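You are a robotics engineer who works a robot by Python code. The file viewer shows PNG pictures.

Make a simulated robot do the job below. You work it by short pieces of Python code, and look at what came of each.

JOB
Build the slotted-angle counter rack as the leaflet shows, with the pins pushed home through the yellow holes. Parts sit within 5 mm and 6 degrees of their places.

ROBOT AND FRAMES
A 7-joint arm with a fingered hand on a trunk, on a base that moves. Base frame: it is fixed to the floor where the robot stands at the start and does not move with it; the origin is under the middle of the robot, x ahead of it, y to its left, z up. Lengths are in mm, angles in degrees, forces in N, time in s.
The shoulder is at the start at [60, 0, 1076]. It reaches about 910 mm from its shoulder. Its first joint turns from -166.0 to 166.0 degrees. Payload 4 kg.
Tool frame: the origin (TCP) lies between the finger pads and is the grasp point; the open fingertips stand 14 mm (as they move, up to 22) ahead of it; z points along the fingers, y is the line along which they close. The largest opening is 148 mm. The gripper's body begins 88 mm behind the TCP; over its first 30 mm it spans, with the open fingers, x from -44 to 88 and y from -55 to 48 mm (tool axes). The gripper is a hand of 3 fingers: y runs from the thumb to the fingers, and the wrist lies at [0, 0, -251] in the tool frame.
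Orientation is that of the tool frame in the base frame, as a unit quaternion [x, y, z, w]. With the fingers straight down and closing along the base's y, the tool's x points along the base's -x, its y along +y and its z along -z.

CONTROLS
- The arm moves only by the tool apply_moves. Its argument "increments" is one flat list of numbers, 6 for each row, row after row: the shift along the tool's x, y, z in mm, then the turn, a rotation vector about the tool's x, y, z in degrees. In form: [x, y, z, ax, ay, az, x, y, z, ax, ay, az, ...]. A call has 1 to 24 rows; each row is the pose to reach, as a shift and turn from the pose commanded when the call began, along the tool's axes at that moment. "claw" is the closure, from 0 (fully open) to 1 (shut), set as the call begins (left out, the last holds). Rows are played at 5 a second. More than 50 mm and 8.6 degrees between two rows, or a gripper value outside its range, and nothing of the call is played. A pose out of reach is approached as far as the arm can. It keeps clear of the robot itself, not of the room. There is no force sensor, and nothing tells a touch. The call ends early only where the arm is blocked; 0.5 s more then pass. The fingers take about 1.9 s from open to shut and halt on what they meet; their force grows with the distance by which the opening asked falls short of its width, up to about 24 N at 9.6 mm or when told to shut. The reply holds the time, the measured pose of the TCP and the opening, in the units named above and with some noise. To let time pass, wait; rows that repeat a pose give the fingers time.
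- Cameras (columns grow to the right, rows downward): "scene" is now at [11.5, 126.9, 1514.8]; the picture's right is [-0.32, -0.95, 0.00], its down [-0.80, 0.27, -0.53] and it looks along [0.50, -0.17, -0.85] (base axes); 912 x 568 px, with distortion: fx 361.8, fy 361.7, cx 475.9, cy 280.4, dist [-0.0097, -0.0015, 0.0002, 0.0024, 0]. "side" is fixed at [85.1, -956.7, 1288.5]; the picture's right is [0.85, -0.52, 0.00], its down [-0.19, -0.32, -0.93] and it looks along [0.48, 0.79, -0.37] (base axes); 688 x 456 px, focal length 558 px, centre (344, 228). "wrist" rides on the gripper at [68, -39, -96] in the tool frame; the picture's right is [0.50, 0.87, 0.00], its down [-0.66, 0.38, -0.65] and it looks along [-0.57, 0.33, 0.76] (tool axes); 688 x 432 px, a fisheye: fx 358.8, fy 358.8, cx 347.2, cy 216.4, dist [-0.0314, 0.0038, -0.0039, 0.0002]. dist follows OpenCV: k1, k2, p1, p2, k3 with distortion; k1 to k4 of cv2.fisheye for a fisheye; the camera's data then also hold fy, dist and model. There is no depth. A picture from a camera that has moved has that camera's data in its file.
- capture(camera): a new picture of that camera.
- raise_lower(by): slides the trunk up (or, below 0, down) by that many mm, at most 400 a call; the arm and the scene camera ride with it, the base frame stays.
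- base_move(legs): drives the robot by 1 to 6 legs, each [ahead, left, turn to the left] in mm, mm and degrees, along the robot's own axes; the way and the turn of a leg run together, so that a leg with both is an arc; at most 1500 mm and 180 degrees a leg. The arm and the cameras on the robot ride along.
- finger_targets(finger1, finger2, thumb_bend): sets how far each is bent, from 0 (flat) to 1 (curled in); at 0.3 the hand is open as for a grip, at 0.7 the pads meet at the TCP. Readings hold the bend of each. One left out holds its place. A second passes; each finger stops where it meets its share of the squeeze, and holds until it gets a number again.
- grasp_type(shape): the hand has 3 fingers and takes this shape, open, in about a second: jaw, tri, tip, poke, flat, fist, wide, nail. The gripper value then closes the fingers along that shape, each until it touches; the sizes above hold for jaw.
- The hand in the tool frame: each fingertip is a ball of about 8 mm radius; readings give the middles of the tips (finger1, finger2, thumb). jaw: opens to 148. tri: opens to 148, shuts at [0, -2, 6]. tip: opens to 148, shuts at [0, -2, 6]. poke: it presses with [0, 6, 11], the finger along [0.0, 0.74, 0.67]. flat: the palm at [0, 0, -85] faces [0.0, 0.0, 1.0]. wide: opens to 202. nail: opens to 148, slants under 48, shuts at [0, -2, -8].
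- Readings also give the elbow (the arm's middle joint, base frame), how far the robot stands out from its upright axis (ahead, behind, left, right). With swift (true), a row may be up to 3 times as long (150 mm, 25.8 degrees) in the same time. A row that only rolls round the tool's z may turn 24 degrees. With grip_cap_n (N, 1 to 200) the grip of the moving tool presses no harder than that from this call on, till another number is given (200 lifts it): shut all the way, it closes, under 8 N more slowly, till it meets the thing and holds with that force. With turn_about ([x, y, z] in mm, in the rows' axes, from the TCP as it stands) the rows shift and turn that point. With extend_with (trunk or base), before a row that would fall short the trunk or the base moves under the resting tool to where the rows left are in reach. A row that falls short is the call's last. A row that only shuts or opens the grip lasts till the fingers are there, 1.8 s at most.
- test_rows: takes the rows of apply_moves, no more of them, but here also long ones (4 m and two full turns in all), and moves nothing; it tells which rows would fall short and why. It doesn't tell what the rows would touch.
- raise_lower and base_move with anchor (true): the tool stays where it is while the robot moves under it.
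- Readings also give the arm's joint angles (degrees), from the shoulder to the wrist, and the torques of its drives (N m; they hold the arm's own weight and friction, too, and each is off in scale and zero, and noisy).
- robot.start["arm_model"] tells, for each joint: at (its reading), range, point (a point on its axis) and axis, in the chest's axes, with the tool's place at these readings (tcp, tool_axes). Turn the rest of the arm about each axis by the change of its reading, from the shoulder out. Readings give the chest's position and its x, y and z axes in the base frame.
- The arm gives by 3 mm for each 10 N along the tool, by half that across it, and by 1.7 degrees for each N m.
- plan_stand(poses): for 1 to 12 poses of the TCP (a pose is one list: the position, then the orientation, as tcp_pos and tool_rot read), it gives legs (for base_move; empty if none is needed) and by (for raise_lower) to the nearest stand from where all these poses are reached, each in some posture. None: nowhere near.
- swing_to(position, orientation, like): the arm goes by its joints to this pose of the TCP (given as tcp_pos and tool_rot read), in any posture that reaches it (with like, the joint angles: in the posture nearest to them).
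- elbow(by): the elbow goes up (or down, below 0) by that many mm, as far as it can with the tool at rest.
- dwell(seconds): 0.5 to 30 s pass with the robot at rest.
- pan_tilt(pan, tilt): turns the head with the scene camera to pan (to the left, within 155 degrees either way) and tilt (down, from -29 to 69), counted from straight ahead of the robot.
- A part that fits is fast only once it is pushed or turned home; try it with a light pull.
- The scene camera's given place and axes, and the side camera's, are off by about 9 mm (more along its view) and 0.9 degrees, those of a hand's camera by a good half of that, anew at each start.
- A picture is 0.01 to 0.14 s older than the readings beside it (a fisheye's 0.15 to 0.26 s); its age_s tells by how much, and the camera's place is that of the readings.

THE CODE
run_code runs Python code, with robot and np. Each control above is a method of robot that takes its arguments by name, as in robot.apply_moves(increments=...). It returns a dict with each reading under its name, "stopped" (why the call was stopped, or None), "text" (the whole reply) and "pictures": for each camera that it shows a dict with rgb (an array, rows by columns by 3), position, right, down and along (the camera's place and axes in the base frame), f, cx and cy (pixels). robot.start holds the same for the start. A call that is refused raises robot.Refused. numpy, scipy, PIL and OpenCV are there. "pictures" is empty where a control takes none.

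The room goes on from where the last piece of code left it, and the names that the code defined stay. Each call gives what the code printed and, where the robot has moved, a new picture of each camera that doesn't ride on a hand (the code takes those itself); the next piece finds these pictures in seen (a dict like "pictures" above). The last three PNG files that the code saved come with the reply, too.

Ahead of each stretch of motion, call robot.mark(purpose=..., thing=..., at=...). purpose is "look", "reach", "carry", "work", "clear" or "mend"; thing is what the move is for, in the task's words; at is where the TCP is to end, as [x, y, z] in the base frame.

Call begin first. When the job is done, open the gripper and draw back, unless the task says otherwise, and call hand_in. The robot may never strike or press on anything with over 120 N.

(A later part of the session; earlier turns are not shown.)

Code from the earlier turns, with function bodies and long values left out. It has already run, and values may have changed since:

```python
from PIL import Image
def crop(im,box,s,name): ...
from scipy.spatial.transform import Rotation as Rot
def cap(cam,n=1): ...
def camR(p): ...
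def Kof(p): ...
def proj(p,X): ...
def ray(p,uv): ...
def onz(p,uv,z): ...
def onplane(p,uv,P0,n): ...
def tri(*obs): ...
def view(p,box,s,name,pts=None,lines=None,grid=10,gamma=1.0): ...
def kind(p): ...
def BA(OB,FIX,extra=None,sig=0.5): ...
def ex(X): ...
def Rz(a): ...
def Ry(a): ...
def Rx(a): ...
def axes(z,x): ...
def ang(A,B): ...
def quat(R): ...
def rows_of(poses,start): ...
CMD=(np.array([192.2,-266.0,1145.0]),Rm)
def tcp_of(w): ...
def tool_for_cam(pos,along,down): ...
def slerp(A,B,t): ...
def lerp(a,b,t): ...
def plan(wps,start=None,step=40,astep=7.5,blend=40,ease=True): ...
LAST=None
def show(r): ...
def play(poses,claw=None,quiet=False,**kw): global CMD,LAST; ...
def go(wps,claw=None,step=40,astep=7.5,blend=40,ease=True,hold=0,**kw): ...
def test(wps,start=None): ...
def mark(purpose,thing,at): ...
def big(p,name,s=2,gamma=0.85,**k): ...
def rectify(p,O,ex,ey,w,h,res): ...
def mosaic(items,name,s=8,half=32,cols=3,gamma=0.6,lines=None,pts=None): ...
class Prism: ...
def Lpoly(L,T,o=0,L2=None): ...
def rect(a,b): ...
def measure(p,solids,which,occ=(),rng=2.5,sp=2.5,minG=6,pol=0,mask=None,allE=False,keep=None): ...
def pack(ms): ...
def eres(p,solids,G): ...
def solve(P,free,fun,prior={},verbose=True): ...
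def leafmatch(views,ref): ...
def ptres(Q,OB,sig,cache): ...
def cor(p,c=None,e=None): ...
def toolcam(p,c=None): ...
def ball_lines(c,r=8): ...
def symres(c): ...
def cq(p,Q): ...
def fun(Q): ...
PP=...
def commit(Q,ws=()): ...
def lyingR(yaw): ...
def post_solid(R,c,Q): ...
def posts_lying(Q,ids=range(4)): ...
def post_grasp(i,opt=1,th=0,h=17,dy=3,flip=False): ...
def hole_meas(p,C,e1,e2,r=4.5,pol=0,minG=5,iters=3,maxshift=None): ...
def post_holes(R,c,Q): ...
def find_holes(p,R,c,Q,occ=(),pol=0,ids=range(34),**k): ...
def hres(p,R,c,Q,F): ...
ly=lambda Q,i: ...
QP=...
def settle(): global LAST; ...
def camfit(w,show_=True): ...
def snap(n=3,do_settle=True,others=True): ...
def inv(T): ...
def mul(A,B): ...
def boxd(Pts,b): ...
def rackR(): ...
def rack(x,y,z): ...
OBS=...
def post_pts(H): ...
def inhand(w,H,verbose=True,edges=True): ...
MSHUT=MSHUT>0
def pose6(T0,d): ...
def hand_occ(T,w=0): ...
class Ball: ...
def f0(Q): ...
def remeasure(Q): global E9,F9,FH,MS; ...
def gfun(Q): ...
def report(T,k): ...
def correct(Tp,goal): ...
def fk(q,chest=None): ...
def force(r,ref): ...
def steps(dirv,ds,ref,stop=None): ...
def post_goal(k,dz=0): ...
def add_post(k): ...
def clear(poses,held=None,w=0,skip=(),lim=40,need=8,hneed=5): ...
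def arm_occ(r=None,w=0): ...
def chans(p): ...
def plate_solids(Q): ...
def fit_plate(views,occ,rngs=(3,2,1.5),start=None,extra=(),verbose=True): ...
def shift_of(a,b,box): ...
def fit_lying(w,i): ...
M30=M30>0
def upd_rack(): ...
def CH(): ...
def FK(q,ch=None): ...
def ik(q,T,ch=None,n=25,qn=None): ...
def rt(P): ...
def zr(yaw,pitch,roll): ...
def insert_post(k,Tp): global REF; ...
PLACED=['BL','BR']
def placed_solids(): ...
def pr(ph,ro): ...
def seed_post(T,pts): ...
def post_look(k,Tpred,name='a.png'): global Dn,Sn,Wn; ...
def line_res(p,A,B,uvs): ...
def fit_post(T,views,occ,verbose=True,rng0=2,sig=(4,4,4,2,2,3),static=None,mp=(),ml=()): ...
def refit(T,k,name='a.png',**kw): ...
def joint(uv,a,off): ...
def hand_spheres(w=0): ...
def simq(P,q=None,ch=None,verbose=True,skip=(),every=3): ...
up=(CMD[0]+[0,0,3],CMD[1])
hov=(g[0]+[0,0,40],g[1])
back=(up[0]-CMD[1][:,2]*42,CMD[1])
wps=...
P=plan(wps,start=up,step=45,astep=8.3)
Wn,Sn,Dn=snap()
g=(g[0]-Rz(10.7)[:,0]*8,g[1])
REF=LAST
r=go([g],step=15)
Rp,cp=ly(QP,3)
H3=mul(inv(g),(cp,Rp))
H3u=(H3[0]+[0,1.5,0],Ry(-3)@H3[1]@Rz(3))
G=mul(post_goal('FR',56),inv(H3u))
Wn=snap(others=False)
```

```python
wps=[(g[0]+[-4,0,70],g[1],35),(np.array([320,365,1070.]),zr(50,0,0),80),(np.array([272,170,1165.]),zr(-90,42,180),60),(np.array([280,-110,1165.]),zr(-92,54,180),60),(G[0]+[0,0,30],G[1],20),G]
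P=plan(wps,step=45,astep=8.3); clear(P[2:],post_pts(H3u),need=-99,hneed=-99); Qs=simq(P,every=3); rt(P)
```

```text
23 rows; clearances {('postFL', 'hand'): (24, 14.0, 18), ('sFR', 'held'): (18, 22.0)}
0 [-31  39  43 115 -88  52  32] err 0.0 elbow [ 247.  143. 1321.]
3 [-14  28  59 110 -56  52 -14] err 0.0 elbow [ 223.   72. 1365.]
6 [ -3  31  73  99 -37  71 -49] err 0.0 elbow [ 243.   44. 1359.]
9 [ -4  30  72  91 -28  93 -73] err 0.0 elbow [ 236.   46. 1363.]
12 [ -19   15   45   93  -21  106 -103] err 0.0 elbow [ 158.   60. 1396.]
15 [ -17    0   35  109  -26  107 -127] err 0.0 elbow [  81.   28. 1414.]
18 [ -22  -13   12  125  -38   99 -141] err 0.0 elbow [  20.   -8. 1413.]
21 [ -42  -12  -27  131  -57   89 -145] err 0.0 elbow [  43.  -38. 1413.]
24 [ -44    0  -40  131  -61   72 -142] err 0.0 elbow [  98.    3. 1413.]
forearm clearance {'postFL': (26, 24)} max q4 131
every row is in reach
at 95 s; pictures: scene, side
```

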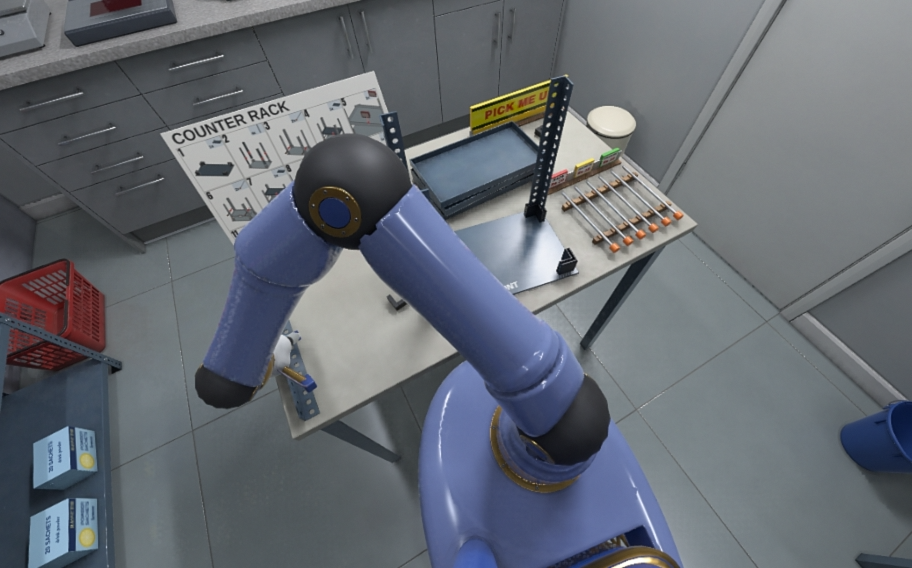

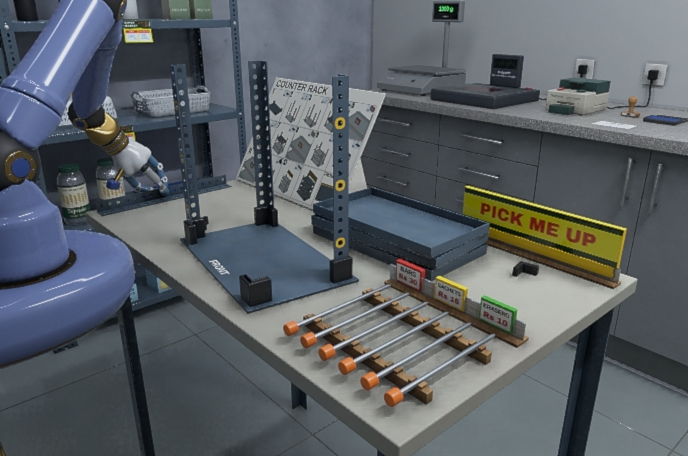

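```python
def held_vs_arm(P,Qs,held):
    m=(999,0)
    for n,(T,q) in enumerate(zip(P,Qs)):
        C,pts,axs=FK(q); S_=np.r_[np.linspace(pts[1],pts[3],8),np.linspace(pts[3],pts[4],3),np.linspace(pts[4],pts[5],8)]; X=held@T[1].T+T[0]
        d=np.linalg.norm(X[:,None]-S_[None],axis=2).min()-50
        if d<m[0]: m=(round(d),n)
    print('held vs arm',m); return m[0]
held_vs_arm(P,Qs,post_pts(H3u))
mark('carry','post 4',G[0]); go([(g[0]+[-4,0,60],g[1])],step=25)
Wn=snap(others=False); Wn['mask']=MSHUT; H3m=inhand(Wn,(H3[0]+[0,2,0],H3[1])); T=mul(tcp_of(Wn),H3m); print(H3[0],H3m[0],np.degrees(Rot.from_matrix(H3m[1]@H3[1].T).as_rotvec()))
big(cor(Wn),'a.png',lines=post_solid(T[1],T[0],QP).lines(),s=1.5)
```

```text
held vs arm (75, 13)
t 96.2 stopped None tcp [373.5 408.7 936.5] err [-0.5  0.4  1.2] rot err [-0.  -0.1 -0.1] w 4.3 
  q [-29.7, 34.0, 45.7, 113.9, -81.0, 53.1, 26.1] tq [-0.63, -12.79, 2.68, -5.95, -0.76, 0.52, -0.02] 
  tips [[4.7, 4.4, 4.5], [-5.0, 3.7, 3.9], [0.6, -7.6, 4.9]] elbow [229.6, 125.3, 1341.3] chest [0.7, 0.3, 1076.8]
snap: cam-cmd [-0.2  1.   0.5] read-cmd [-0.4  0.2  0.9] rot [-0.04, -0.25, -0.01]
n 18 rms 0.42
   d [0.03, 1.07, 2.48, -1.8, -0.11, -1.6] +- [0.11, 0.23, 0.19, 0.13, 0.13, 0.4]
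[9, 10, 11, 12, 29, 30]
[ 5.  -2.6 27.5] [ 6.4 -0.6 25.2] [-1.2  1.8  1. ]
at 97 s; pictures: scene, side, a.png
```

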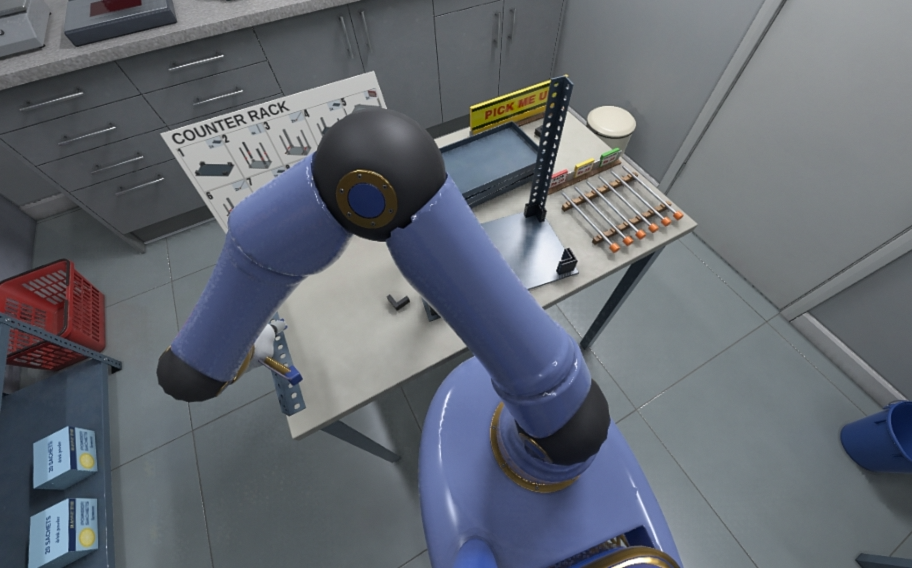

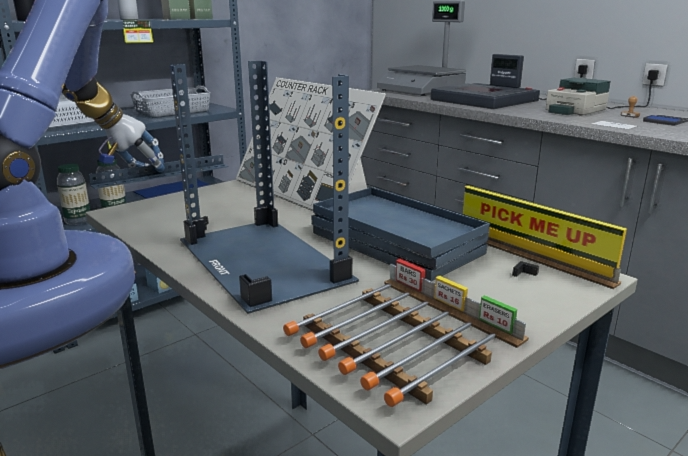

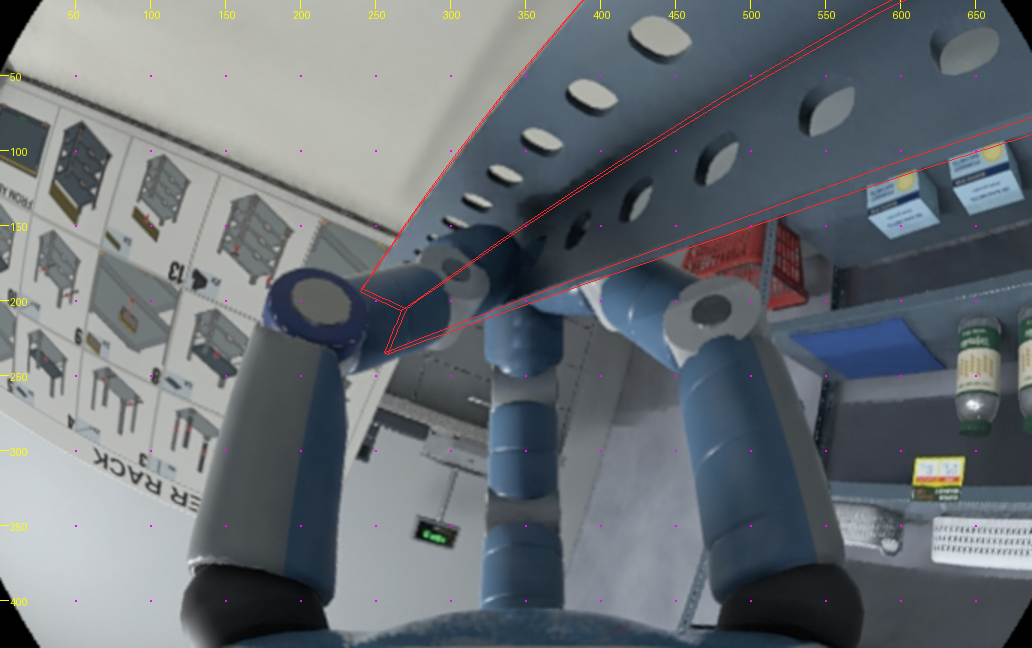

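```python
H3u=(H3m[0],Ry(-3.5)@H3m[1]); G=mul(post_goal('FR',56),inv(H3u))
wps=[(np.array([320,365,1070.]),zr(50,0,0),80),(np.array([268,170,1165.]),zr(-90,42,180),60),(np.array([276,-115,1168.]),zr(-92,54,180),60),(G[0]+[0,0,30],G[1],20),G]
P=plan(wps,step=45,astep=8.3); clear(P,post_pts(H3u),need=20,hneed=15); Qs=simq(P,verbose=False); assert held_vs_arm(P,Qs,post_pts(H3u))>30
mark('carry','post 4',G[0]); r=play(P)
Wn,Sn,Dn=snap(); Wn['mask']=MSHUT; Hm=inhand(Wn,H3u); Tp=refit(mul(tcp_of(Wn),Hm),'FR'); report(mul(tcp_of(Wn),Hm),'FR')
```

```text
24 rows; clearances {('postFL', 'hand'): (28, 14.5, 18), ('sFR', 'held'): (18, 23.0)}
forearm clearance {'postFL': (32, 23)} max q4 134
held vs arm (71, 11)
t 101.9 stopped None tcp [ 355.8 -194.5 1090.2] err [-2.  -0.8 -0.9] rot err [ 0.   0.2 -0.2] w 4.4 
  q [29.4, -3.6, 30.8, 133.4, -61.4, 66.8, -146.3] tq [-0.83, -5.79, -0.83, -6.21, -0.95, 0.69, -0.01] 
  tips [[4.7, 4.4, 4.5], [-5.0, 3.7, 3.9], [0.6, -7.6, 4.9]] elbow [78.3, 9.0, 1416.6] chest [0.8, -0.2, 1076.2]
snap: cam-cmd [-1.3 -0.2 -0.5] read-cmd [-2.3 -0.6 -0.5] rot [0.16, 0.14, -0.08]
n 6 rms 0.00
   d [0.0, 0.0, 0.0, 0.0, 0.0, 0.0] +- [2.0, 2.0, 2.0, 2.0, 2.0, 3.0]
[]
n 135 rms 1.25
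   d [1.68, 8.78, -4.85, 1.59, 1.89, -0.27] +- [0.29, 0.73, 0.26, 0.14, 0.1, 0.79]
  holes [0, 0, 7] edges [59, 0, 53] wrist shift [-1.5  0.3  0. ]
FR foot corner off (rack x,y,z) [-5.1 13.7 51.1] tipB [-5.1 13.5 50.1] tipA [-4.9 13.7 51.9] rot [1.7, 1.98, -0.33]
FR foot corner off (rack x,y,z) [-1.2  0.2 55.7] tipB [-1.2  0.1 55.7] tipA [-1.2  0.2 55.8] rot [0.12, 0.1, -0.05]
at 102 s; pictures: scene, side, a.png
```

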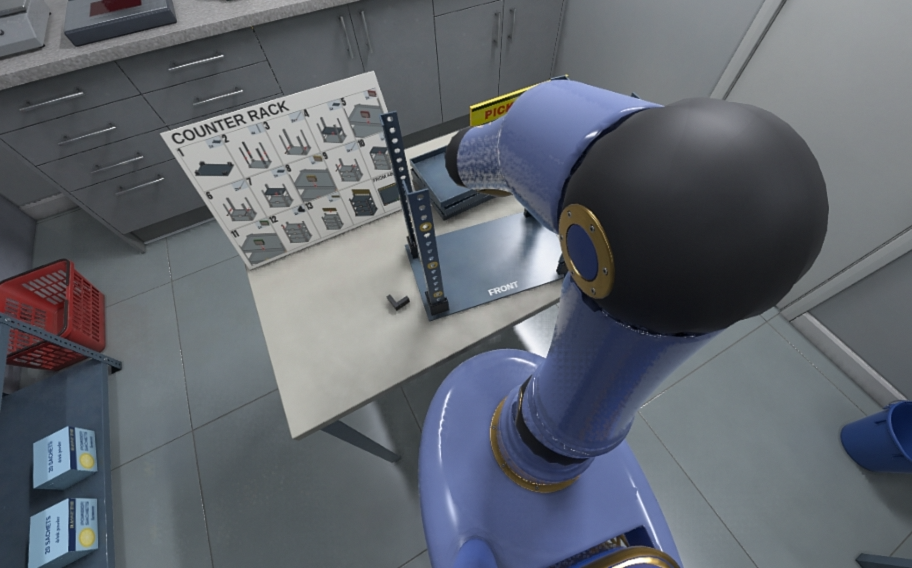

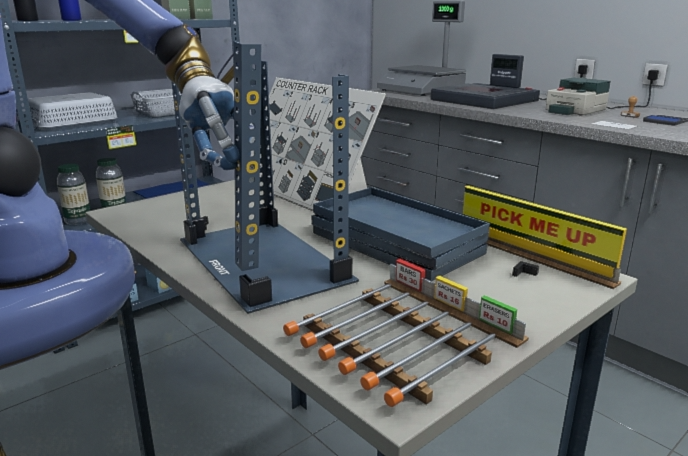

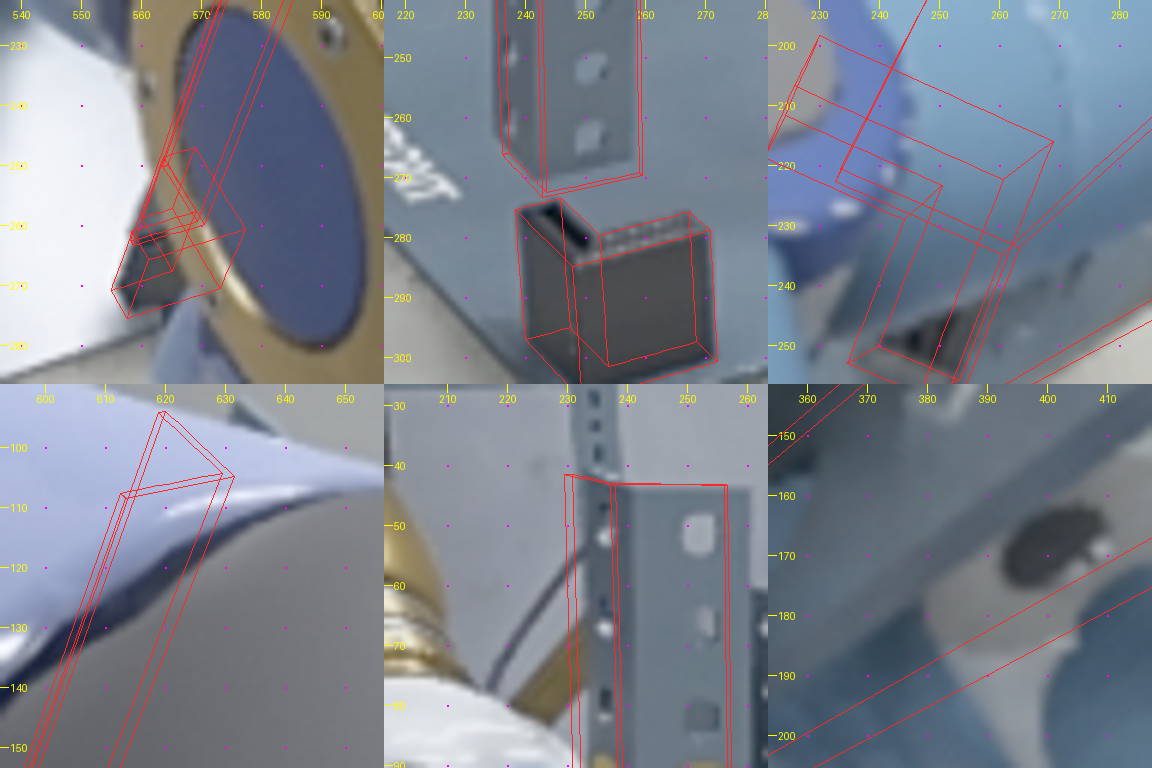

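```python
view(Wn,(190,0,688,300),3,'a.png',gamma=0.7,grid=20)
mosaic([(Dn,(248,70)),(Dn,(248,165)),(Dn,(250,255))],'b.png',s=7,half=36,gamma=0.8)
```

```text
at 102 s; pictures: a.png, b.png
```

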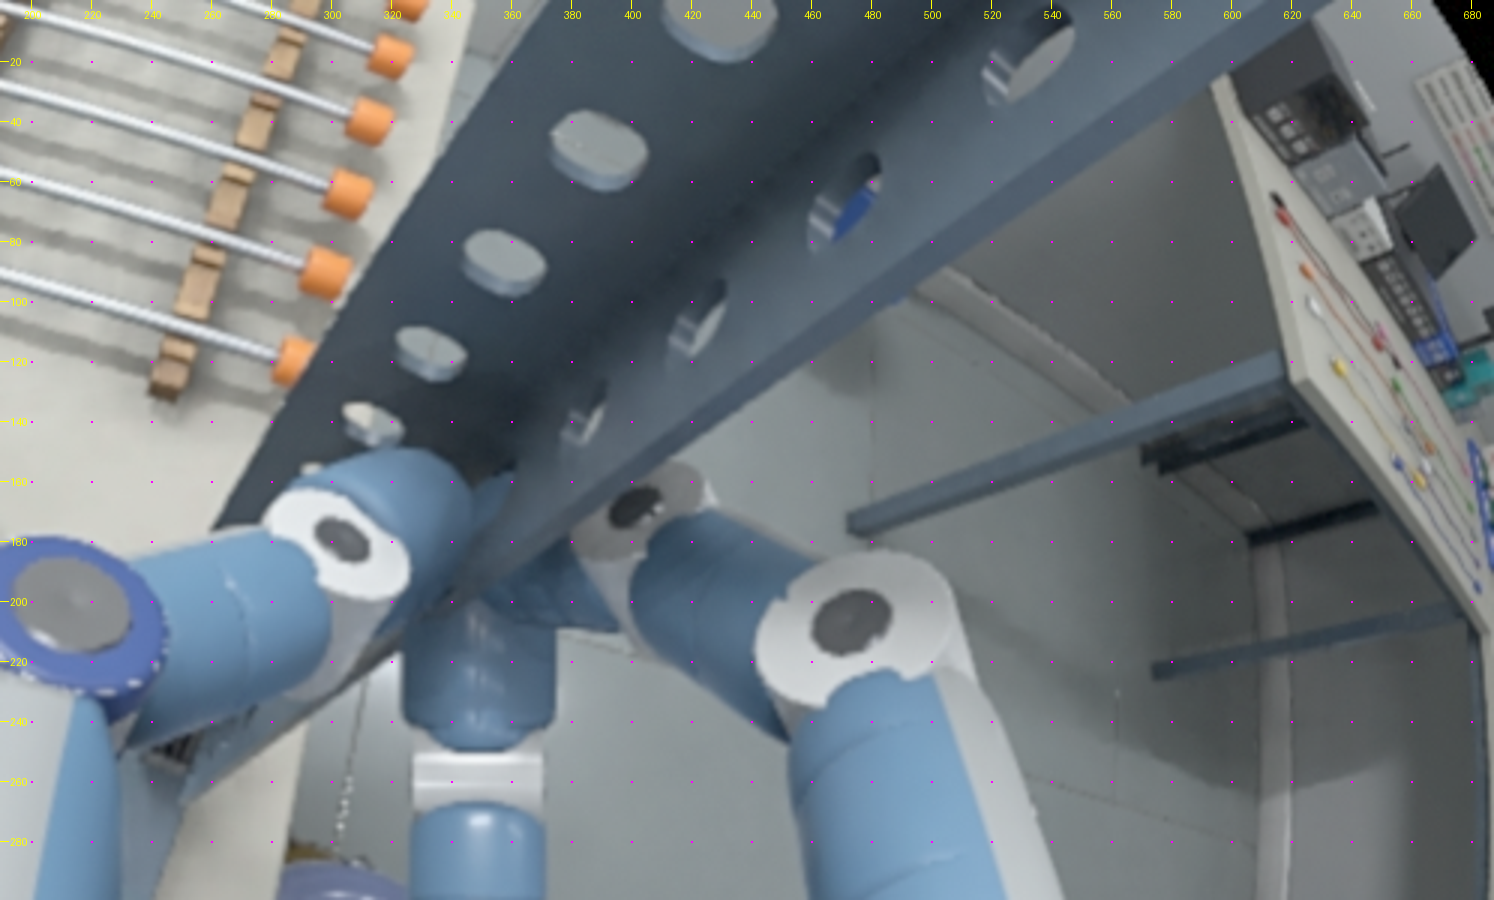

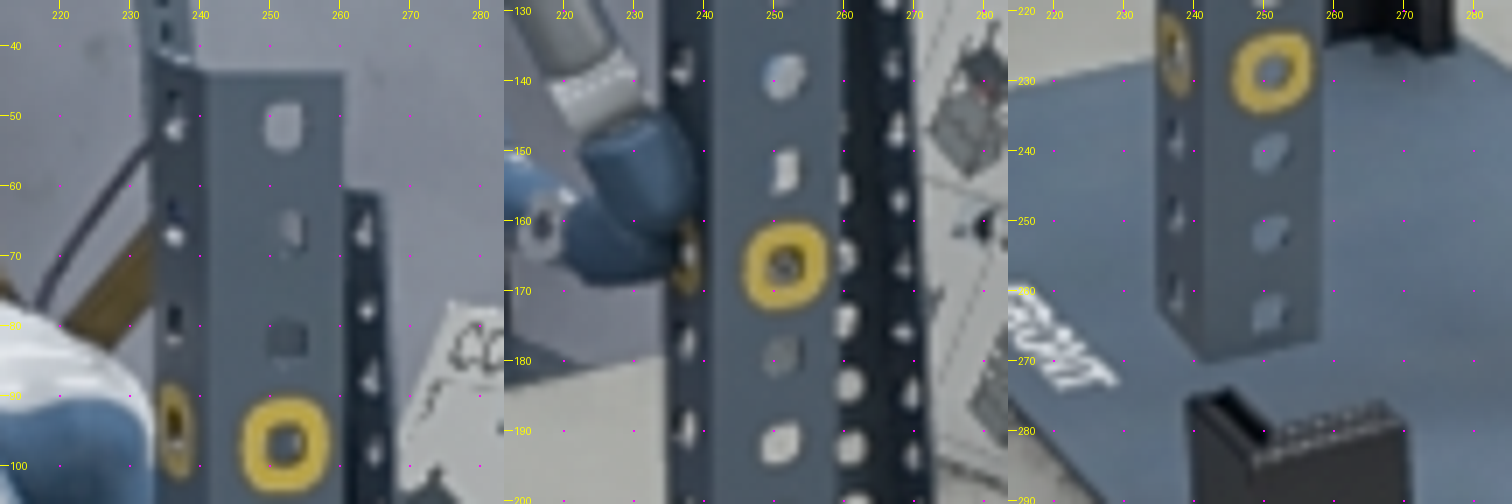

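```python
def fit_manual(T,mp,ml,sig=(8,8,8,8,8,4),wsig=0.7):
    Q={'d':np.zeros(6),'_w':np.zeros(3)}; mp=[(cor(p),x,uv) for p,x,uv in mp]; ml=[(cor(p),x,uv) for p,x,uv in ml]
    def raw(Q):
        R_,c_=pose6(T,Q['d']); cw=lambda p:c_+(Q['_w'] if kind(p)=='wrist' else 0)
        return [(proj(p,cw(p)+R_@np.array(x,float))[0]-uv)/(0.3 if kind(p)!='wrist' else 0.8) for p,x,uv in mp]+[line_res(p,cw(p)+R_@[x[0],x[1],-100],cw(p)+R_@[x[0],x[1],100],uv)/0.8 for p,x,uv in ml]
    for s in (30,5,1): Q=solve(Q,['d','_w'],lambda Q:np.concatenate(raw(Q))/s,prior={'d':(0,np.array(sig,float)*s),'_w':(0,wsig)},verbose=s==1)
    print(' '.join(str(np.round(r,1).tolist()) for r in raw(Q)),'w',Q['_w']); R_,c_=pose6(T,Q['d']); return c_,R_
mpW=[(Wn,(15.9,2,60),(389,49.5)),(Wn,(15.9,2,40),(357.5,87)),(Wn,(15.9,2,20),(333.3,117)),(Wn,(15.9,2,0),(313.7,140.5)),(Wn,(2,15.9,20),(384,139)),(Wn,(2,15.9,40),(422,106.5)),(Wn,(2,15.9,60),(471,67))]
mlW=[(Wn,(28,2),[(372,0),(325,67),(260,174)]),(Wn,(0,28),[(628,0),(502,88),(380,178),(252,267)])]
mpD=[(Dn,(15.9,0,100),(252,97)),(Dn,(15.9,0,0),(251.5,166.5)),(Dn,(15.9,0,-100),(251,229)),(Dn,(0,15.9,100),(236.7,95)),(Dn,(0,15.9,-100),(237.5,224.5)),(Dn,(28,0,170),(260.5,44)),(Dn,(0,0,-170),(241.8,270.3)),(Dn,(28,0,-170),(258,267)),(Dn,(0,28,-170),(234.6,262.5))]
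T0=mul(tcp_of(Wn),H3u)
Tw=fit_manual(T0,mpW,mlW); report(Tw,'FR')
Tp=fit_manual(Tw,mpW+mpD,mlW); report(Tp,'FR')
N=correct(Tp,post_goal('FR',44)); print(N[0]-CMD[0],np.round(N[1][:,2],2).tolist(),'wrist',N[0]-251*N[1][:,2]); clear([CMD,N,correct(Tp,post_goal('FR',-3))],need=-99); Qs=simq([N,correct(Tp,post_goal('FR',20)),correct(Tp,post_goal('FR',-3))],every=1)
```

```text
n 30 rms 2.37
   d [-0.62, -0.58, -5.8, 6.4, 1.15, 0.83] +- [0.73, 1.3, 1.28, 0.52, 0.33, 1.95]
[0.5, 0.0] [0.6, -0.9] [0.3, -1.2] [0.7, -0.4] [-33.4, 28.7] [-45.0, 38.2] [-59.8, 47.9] [-2.0, -2.1, -1.0] [1.4, 1.8, 4.0, -1.8] w [-0. -0. -0.]
FR foot corner off (rack x,y,z) [-5.4 18.5 51.1] tipB [-5.4 18.9 50.5] tipA [-5.7 18.3 54.2] rot [6.52, 1.24, 0.77]
n 48 rms 1.91
   d [0.39, 1.92, 2.63, -0.9, 0.34, -2.01] +- [0.29, 0.68, 0.26, 0.18, 0.1, 0.79]
[-0.0, -0.3] [-0.1, -0.6] [-0.4, -0.6] [0.4, -0.0] [-35.7, 31.3] [-47.3, 41.0] [-61.5, 50.5] [-0.5, 0.8] [-0.1, -0.5] [0.4, -1.6] [-0.3, 0.5] [-0.3, 5.0] [0.7, 0.3] [-1.4, 0.4] [0.1, -0.2] [0.9, -0.5] [0.7, -0.4, -0.9] [-1.4, 0.0, 3.5, -0.9] w [-0.1  0.2 -0.7]
FR foot corner off (rack x,y,z) [-6.  17.5 53.6] tipB [-6.  16.9 52.8] tipA [-5.3 17.3 56.3] rot [5.59, 1.68, -1.21]
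[  0.3   0.2 -11.1] [0.07, -0.87, -0.48] wrist [ 339.6   26.1 1200.2]
3 rows; clearances {('postFL', 'hand'): (11, 2.0, 3)}
0 [  34   -1   39  138  -69   69 -135] err 0.0 elbow [  95.    5. 1413.]
1 [  33    4   40  140  -72   70 -129] err 0.0 elbow [ 116.   -9. 1410.]
2 [  32    9   39  141  -75   72 -123] err 0.0 elbow [ 139.  -22. 1405.]
forearm clearance {'postFL': (11, 0)} max q4 141
at 102 s; pictures: none, as the robot has not moved
```

```python
mpW=mpW[:4]+[(Wn,(2,15.9,40),(384,139)),(Wn,(2,15.9,60),(422,106.5)),(Wn,(2,15.9,80),(471,67))]
mpD2=[m for i,m in enumerate(mpD) if i!=4]
Tp=fit_manual(Tp,mpW+mpD2,mlW); report(Tp,'FR'); Hm=mul(inv(tcp_of(Wn)),Tp)
N=correct(Tp,post_goal('FR',45)); clear([CMD,N],need=9)
mark('carry','post 4',N[0]); go([N],step=8,astep=2)
Wn,Sn,Dn=snap(); Wn['mask']=MSHUT; T=mul(tcp_of(Wn),Hm); report(T,'FR'); L=post_solid(T[1],T[0],QP).lines()+plate_solids(PP)['FR'].lines()
view(cor(Wn),(190,0,688,300),3,'a.png',gamma=0.7,grid=20,lines=L,pts=post_holes(T[1],T[0],QP))
mosaic([(Dn,(250,70)),(Dn,(255,270)),(Wn,(250,255))],'b.png',s=7,half=36,gamma=0.7)
mosaic([(cor(Dn),(250,70)),(cor(Dn),(255,270)),(cor(Wn),(250,255))],'c.png',s=7,half=36,gamma=0.7,lines=L)
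```

```text
n 46 rms 0.65
   d [-0.05, -0.11, -0.02, 0.01, -0.0, 0.11] +- [0.28, 0.62, 0.25, 0.16, 0.09, 0.58]
[-0.0, -0.4] [-0.1, -0.7] [-0.4, -0.7] [0.4, -0.1] [0.3, 0.2] [-0.1, 1.0] [-0.2, -0.3] [-0.5, 0.9] [-0.1, -0.4] [0.4, -1.5] [-0.4, 0.6] [0.6, 0.4] [-1.4, 0.5] [0.1, -0.2] [0.8, -0.3] [0.8, -0.3, -0.9] [-1.3, 0.0, 3.5, -0.9] w [-0.   0.2 -0.7]
FR foot corner off (rack x,y,z) [-6.  17.4 53.6] tipB [-6.  16.9 52.8] tipA [-5.4 17.3 56.3] rot [5.61, 1.67, -1.1]
2 rows; clearances {('postFL', 'hand'): (11, 1.0, 3)}
t 104.0 stopped None tcp [ 357.8 -193.  1081. ] err [-0.4  0.4  0. ] rot err [ 0.1 -0.2 -0.2] w 4.4 
  q [27.8, -0.6, 32.8, 137.3, -69.0, 69.6, -135.2] tq [-0.63, -6.12, -0.33, -5.9, -1.01, 0.86, 0.01] 
  tips [[4.7, 4.4, 4.5], [-5.0, 3.7, 3.9], [0.6, -7.6, 4.9]] elbow [94.5, 1.7, 1416.2] chest [0.7, -0.1, 1076.2]
snap: cam-cmd [-2.1 -0.9  1.3] read-cmd [-0.4  0.5  0. ] rot [0.05, -0.08, -0.23]
FR foot corner off (rack x,y,z) [ 0.7 -0.1 45.6] tipB [ 0.7 -0.2 45.7] tipA [ 0.7 -0.1 45.6] rot [-0.08, -0.15, -0.1]
at 104 s; pictures: scene, side, a.png, b.png, c.png
```

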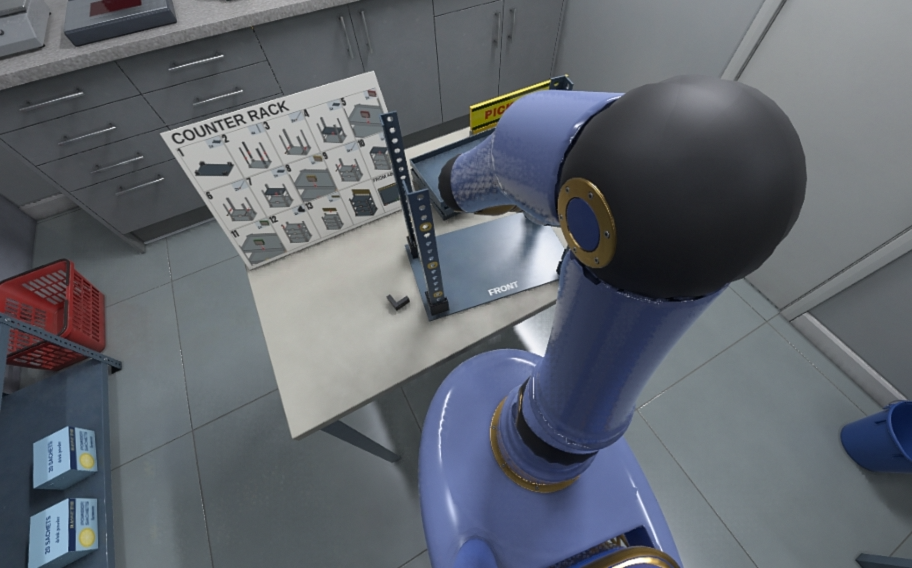

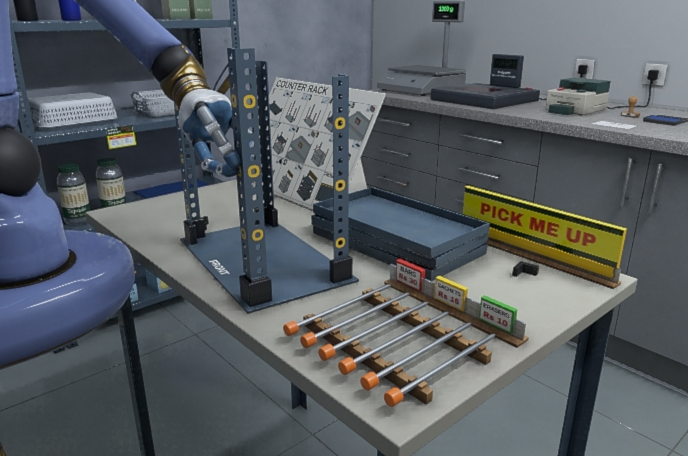

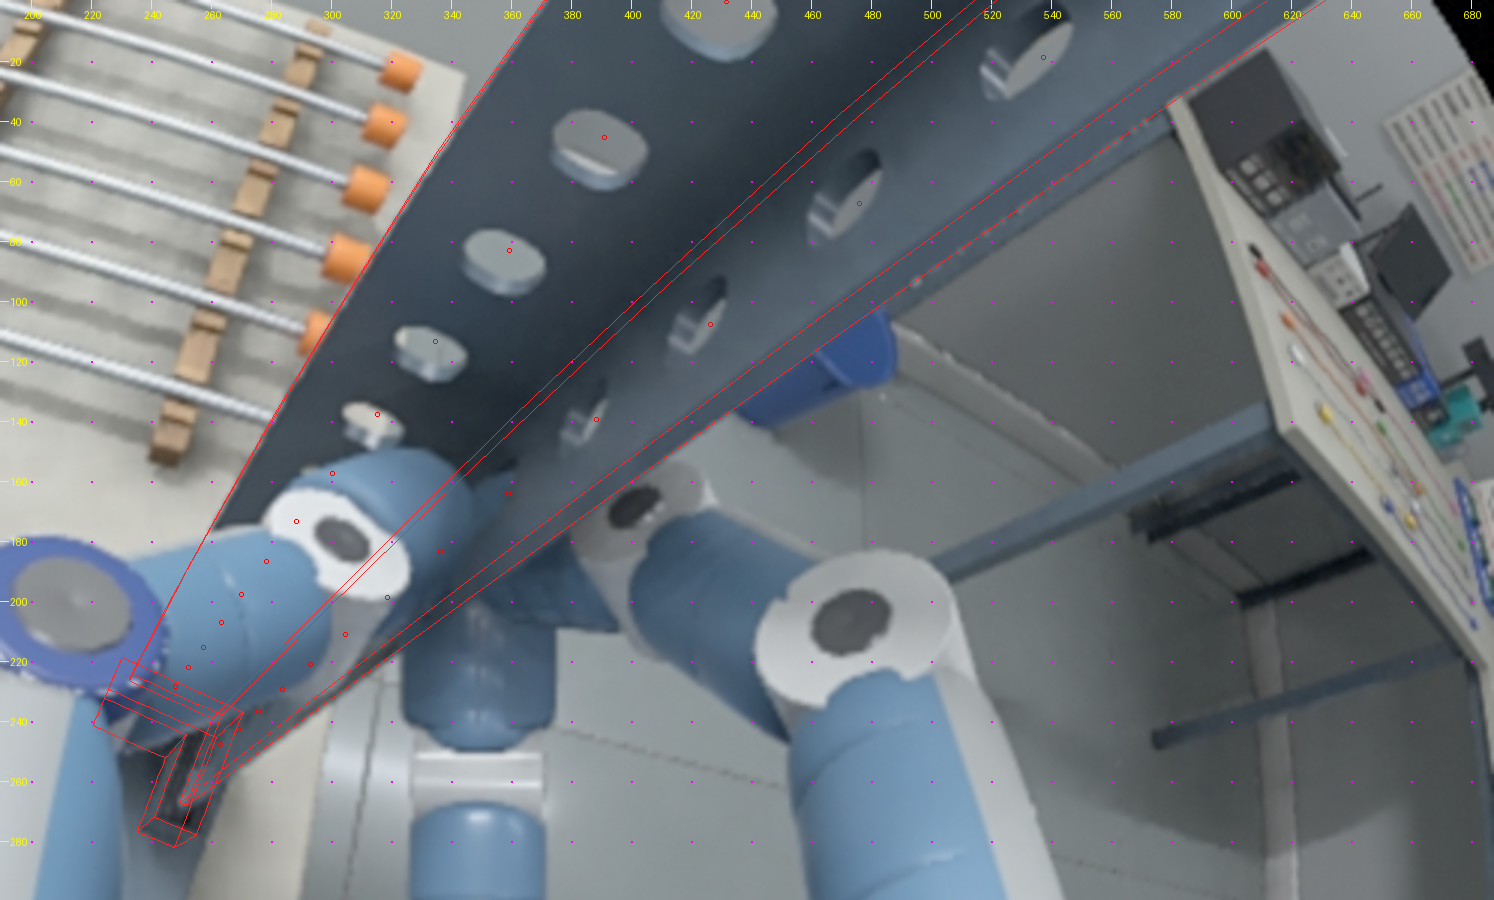

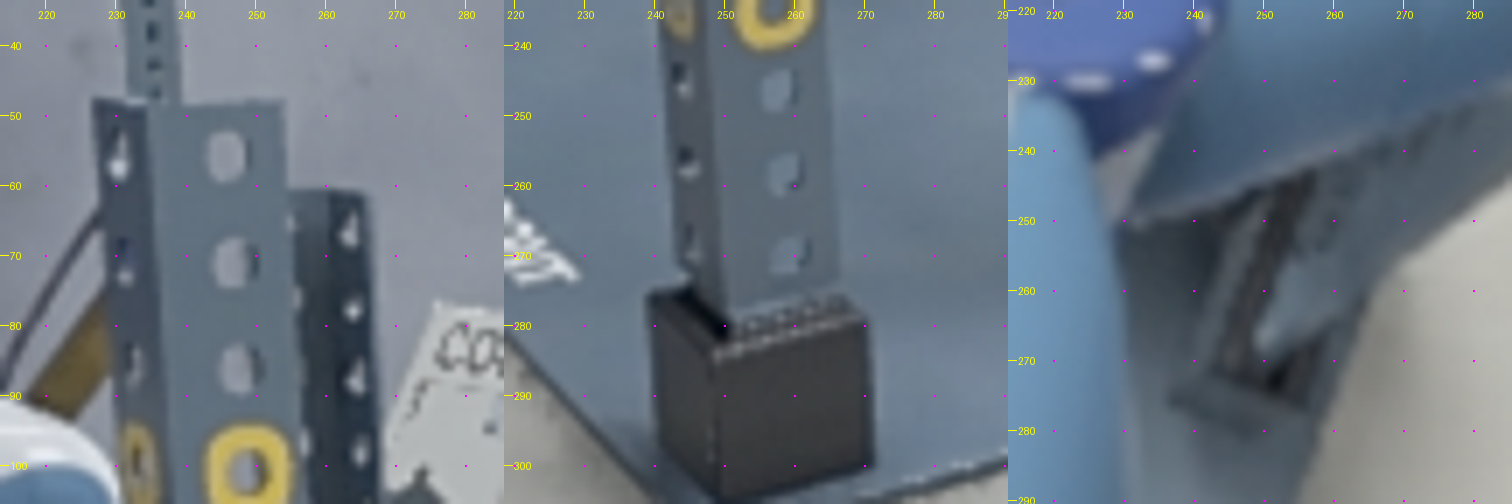

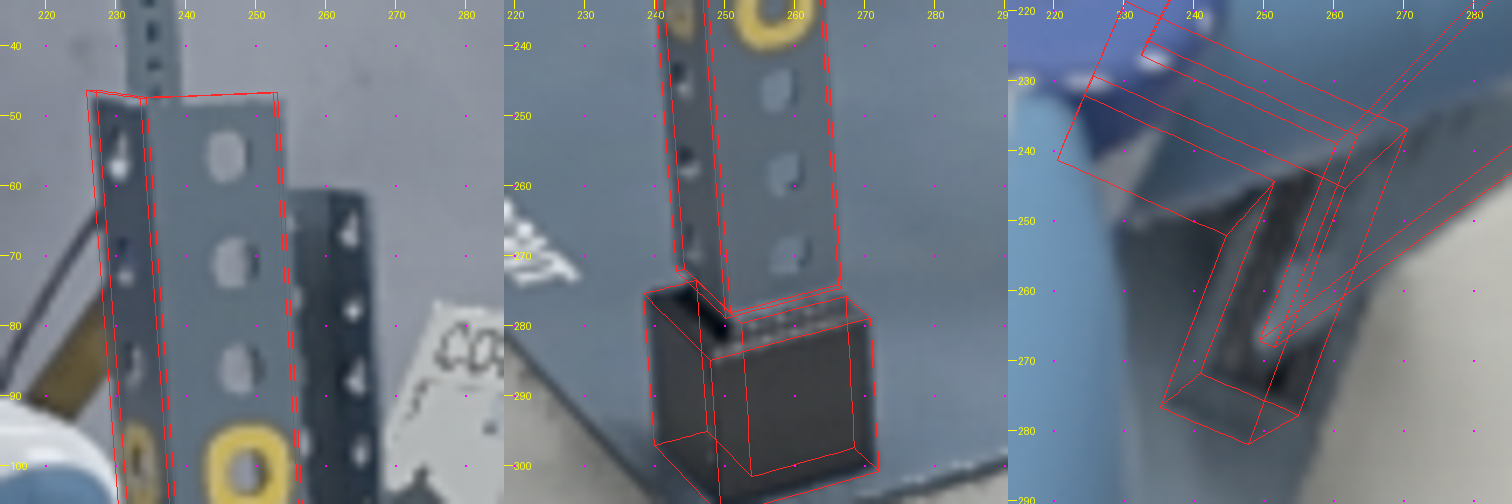

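```python
REF=LAST; mark('work','post 4',CMD[0]+[0,0,-48])
play([(CMD[0]+[-0.9,-0.4,-4],CMD[1])],quiet=True)
F=steps((0,0,-1),[5,9,14],REF,stop=4)
Wn,Sn,Dn=snap(); print(force(LAST,REF))
mosaic([(Sn,(445,190)),(Dn,(255,270)),(Wn,(250,255))],'b.png',s=7,half=36,gamma=0.7)
```

```text
cmd 5.0 moved 2.1 F [-0.9  0.2  8.8] t 105.5
snap: cam-cmd [-0.9  0.3  3.4] read-cmd [-0.6 -1.   3. ] rot [-0.12, -0.22, -0.08]
[-1.2  0.7  8.9]
at 106 s; pictures: scene, side, b.png
```

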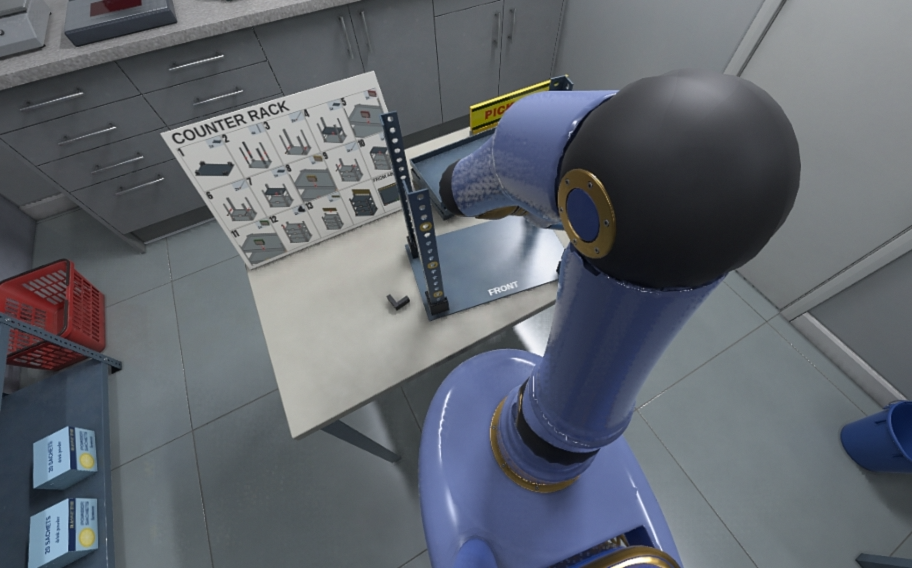

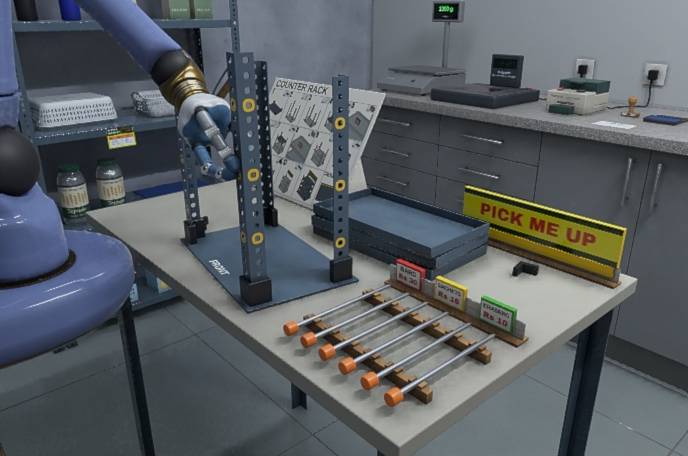

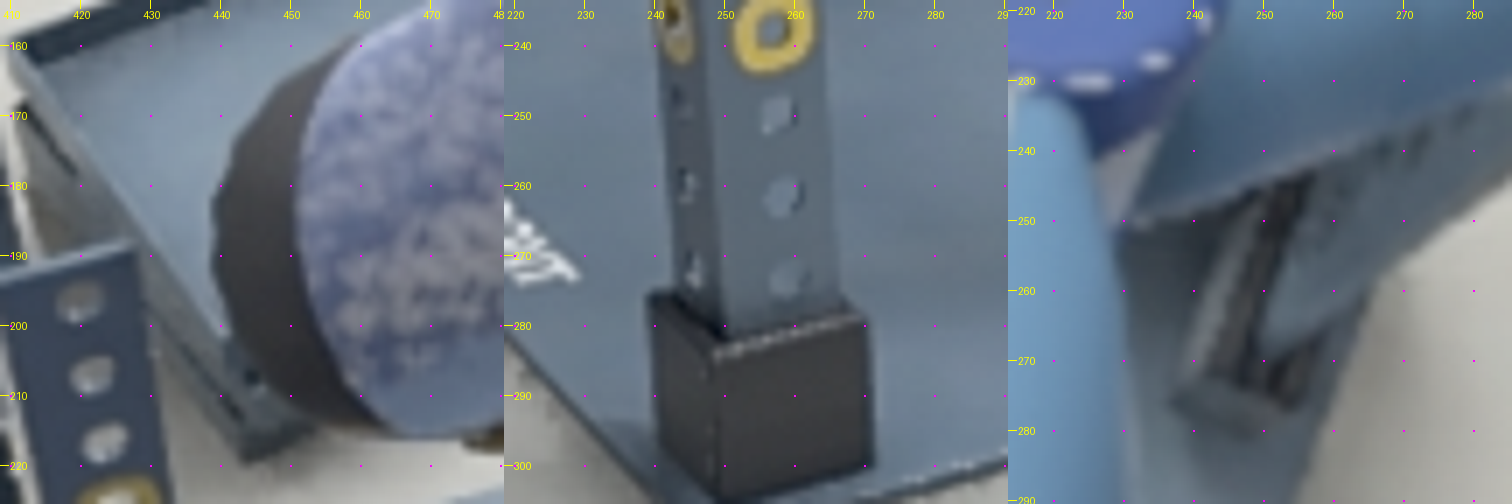

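```python
Wn['mask']=MSHUT
q=cor(Wn); so=plate_solids(PP)
Q={'s':np.zeros(3)}
for it in range(3):
    qq=dict(q,position=q['position']+Q['s']); G_=pack(measure(qq,so,list(so),occ=[post_solid(*post_goal('FR',38)[::-1],QP)],rng=2.5,pol=1,sp=2,minG=4))
    Q=solve(Q,['s'],lambda Q:eres(dict(q,position=q['position']+Q['s']),so,G_)/0.5,prior={'s':(0,1.5)},verbose=it==2)
qq=dict(q,position=q['position']+Q['s'])
ims=[]
for dy in (-2.5,0,2.5):
    c,R=post_goal('FR',38); c=c+rackR()@[0,dy,0]; L=[l for l in post_solid(R,c,QP).lines()]+so['FR'].lines()
    print(dy,proj(cor(Dn),post_holes(R,c,QP)[[3,0]]-R[:,1]).ravel(),proj(qq,c+R@[1,28,-170]))
    mosaic([(qq,(250,266)),(cor(Dn),(256,276))],'_m.bmp',s=12,half=18,cols=1,gamma=0.6,lines=L); ims.append(Image.open('_m.bmp').copy())
Mx=Image.new('RGB',(ims[0].width*3,ims[0].height)); [Mx.paste(I,(i*I.width,0)) for i,I in enumerate(ims)]; Mx.save('a.png')
```

```text
n 218 rms 0.83
   s [0.69, 0.69, 0.9] +- [0.07, 0.09, 0.16]
-2.5 [257.5 239.7 259.7 275.2] [[251.9 265.9]]
0 [256.9 239.1 259.1 274.6] [[250.9 268.6]]
2.5 [256.2 238.6 258.4 274. ] [[249.9 271.3]]
at 106 s; pictures: a.png
```

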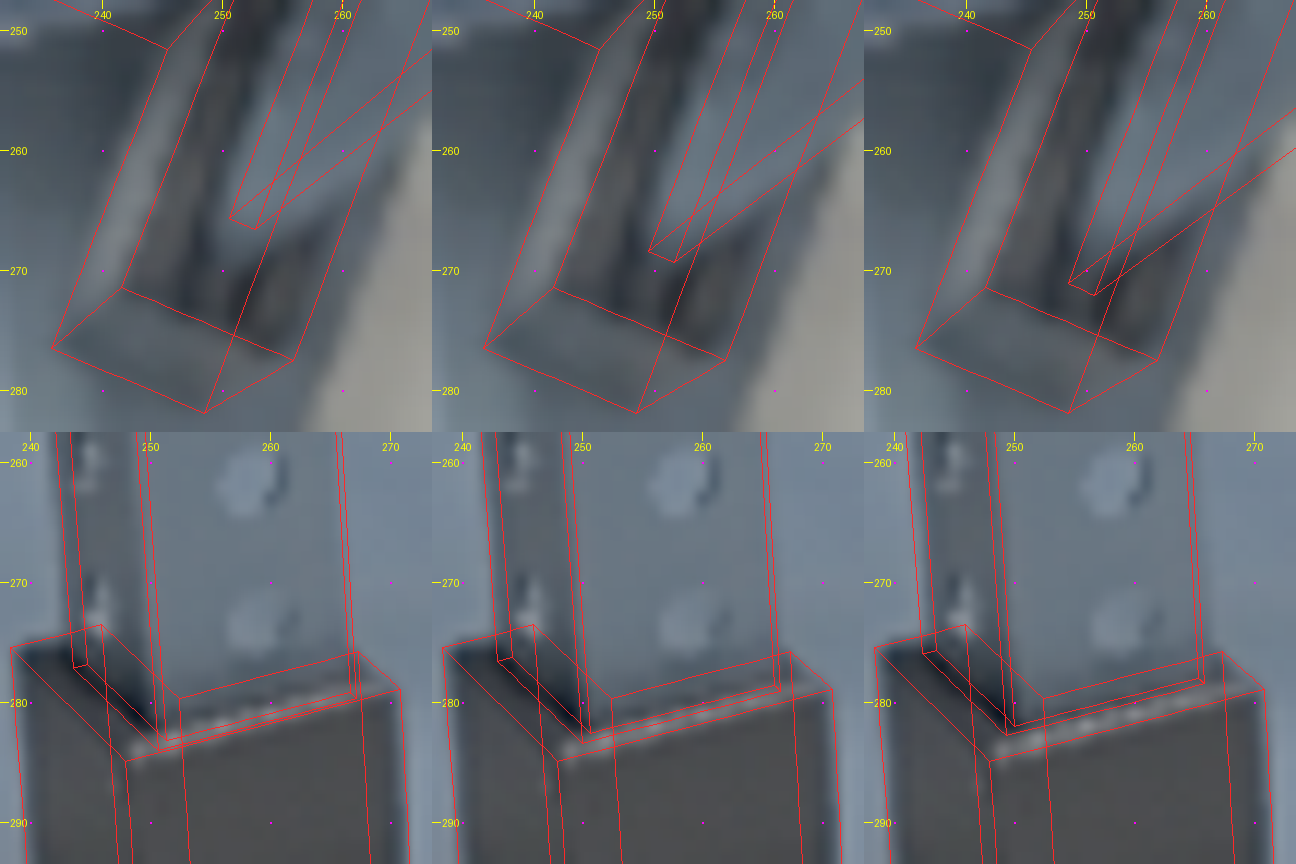

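```python
mark('mend','post 4',CMD[0]+[0,-2,-40])
play([(CMD[0]+[0,0,5],CMD[1]),(CMD[0]+[0,-1.9,5],CMD[1])],quiet=True); print(force(LAST,REF))
F=steps((0,0,-1),[5,9,14],REF,stop=4)
```

```text
[ 0.6 -1.  -0.8]
cmd 5.0 moved 4.4 F [ 0.3 -0.5 -0.3] t 107.2
cmd 9.0 moved 9.5 F [ 0.2 -0.8 -0.4] t 107.7
cmd 14.0 moved 13.1 F [ 0.4 -0.6 -0.1] t 108.5
at 109 s; pictures: scene, side
```

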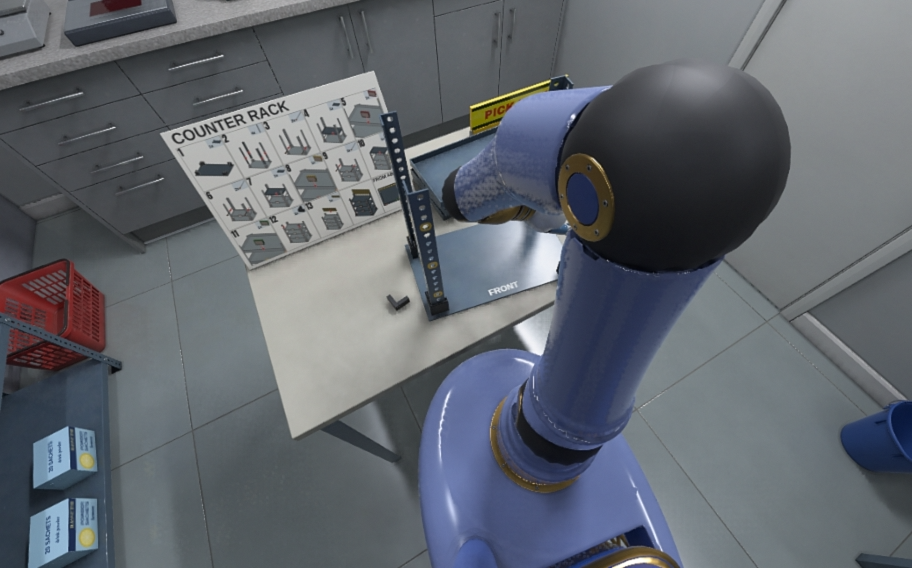

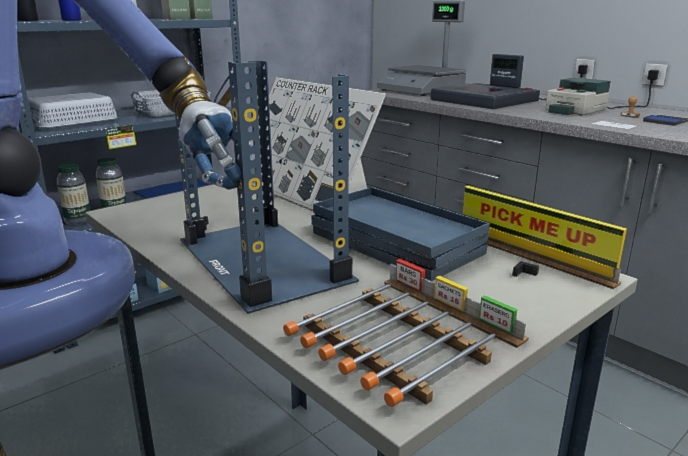

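```python
N=(CMD[0]+[0,0,-30.5],CMD[1]); clear([CMD,N],need=9)
mark('work','post 4',N[0]); r=go([N],step=7); print(force(r,REF))
Wn,Sn,Dn=snap(); print(force(LAST,REF))
T=fit_post(post_goal('FR'),[Dn],hand_occ(CMD),static=[s for n,s in plate_solids(PP).items() if n!='plate'],sig=(1,1,3,.7,.7,1)); report(T,'FR')
pl=fit_plate([Dn],arm_occ(),extra=placed_solids()+[post_solid(T[1],T[0],QP)])
```

```text
2 rows; clearances {('postFL', 'hand'): (13, 0.0, 3)}
t 109.9 stopped None tcp [ 357.5 -195.  1035.9] err [0.2 0.7 3.4] rot err [-0.1 -0.3 -0.1] w 4.1 
  q [26.2, 7.5, 32.5, 140.5, -75.0, 70.5, -123.5] tq [-0.74, -4.11, -0.25, -3.48, 0.21, -0.36, 0.01] 
  tips [[4.7, 4.4, 4.5], [-5.0, 3.7, 3.9], [0.6, -7.6, 4.9]] elbow [138.5, -13.1, 1405.5] chest [-1.5, -0.2, 1075.5]
[ 1.4 -2.2  6.7]
snap: cam-cmd [-1.4  0.4  3.6] read-cmd [-0.   0.6  3.4] rot [-0.17, -0.3, -0.19]
[ 1.4 -1.4  7.6]
n 78 rms 0.54
   d [-0.07, 0.05, -0.28, -0.51, 0.18, 0.15] +- [0.4, 0.84, 0.28, 0.41, 0.18, 0.56]
  holes [7] edges [55] wrist shift [0. 0. 0.]
FR foot corner off (rack x,y,z) [-0.6 -1.5 -0.3] tipB [-0.6 -1.4 -0.4] tipA [-0.7 -1.5 -0.5] rot [-0.51, 0.18, 0.15]
n 138 rms 0.38
   pl [446.36, -56.12, 1.21] +- [0.13, 0.22, 0.06]
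at 110 s; pictures: scene, side
```

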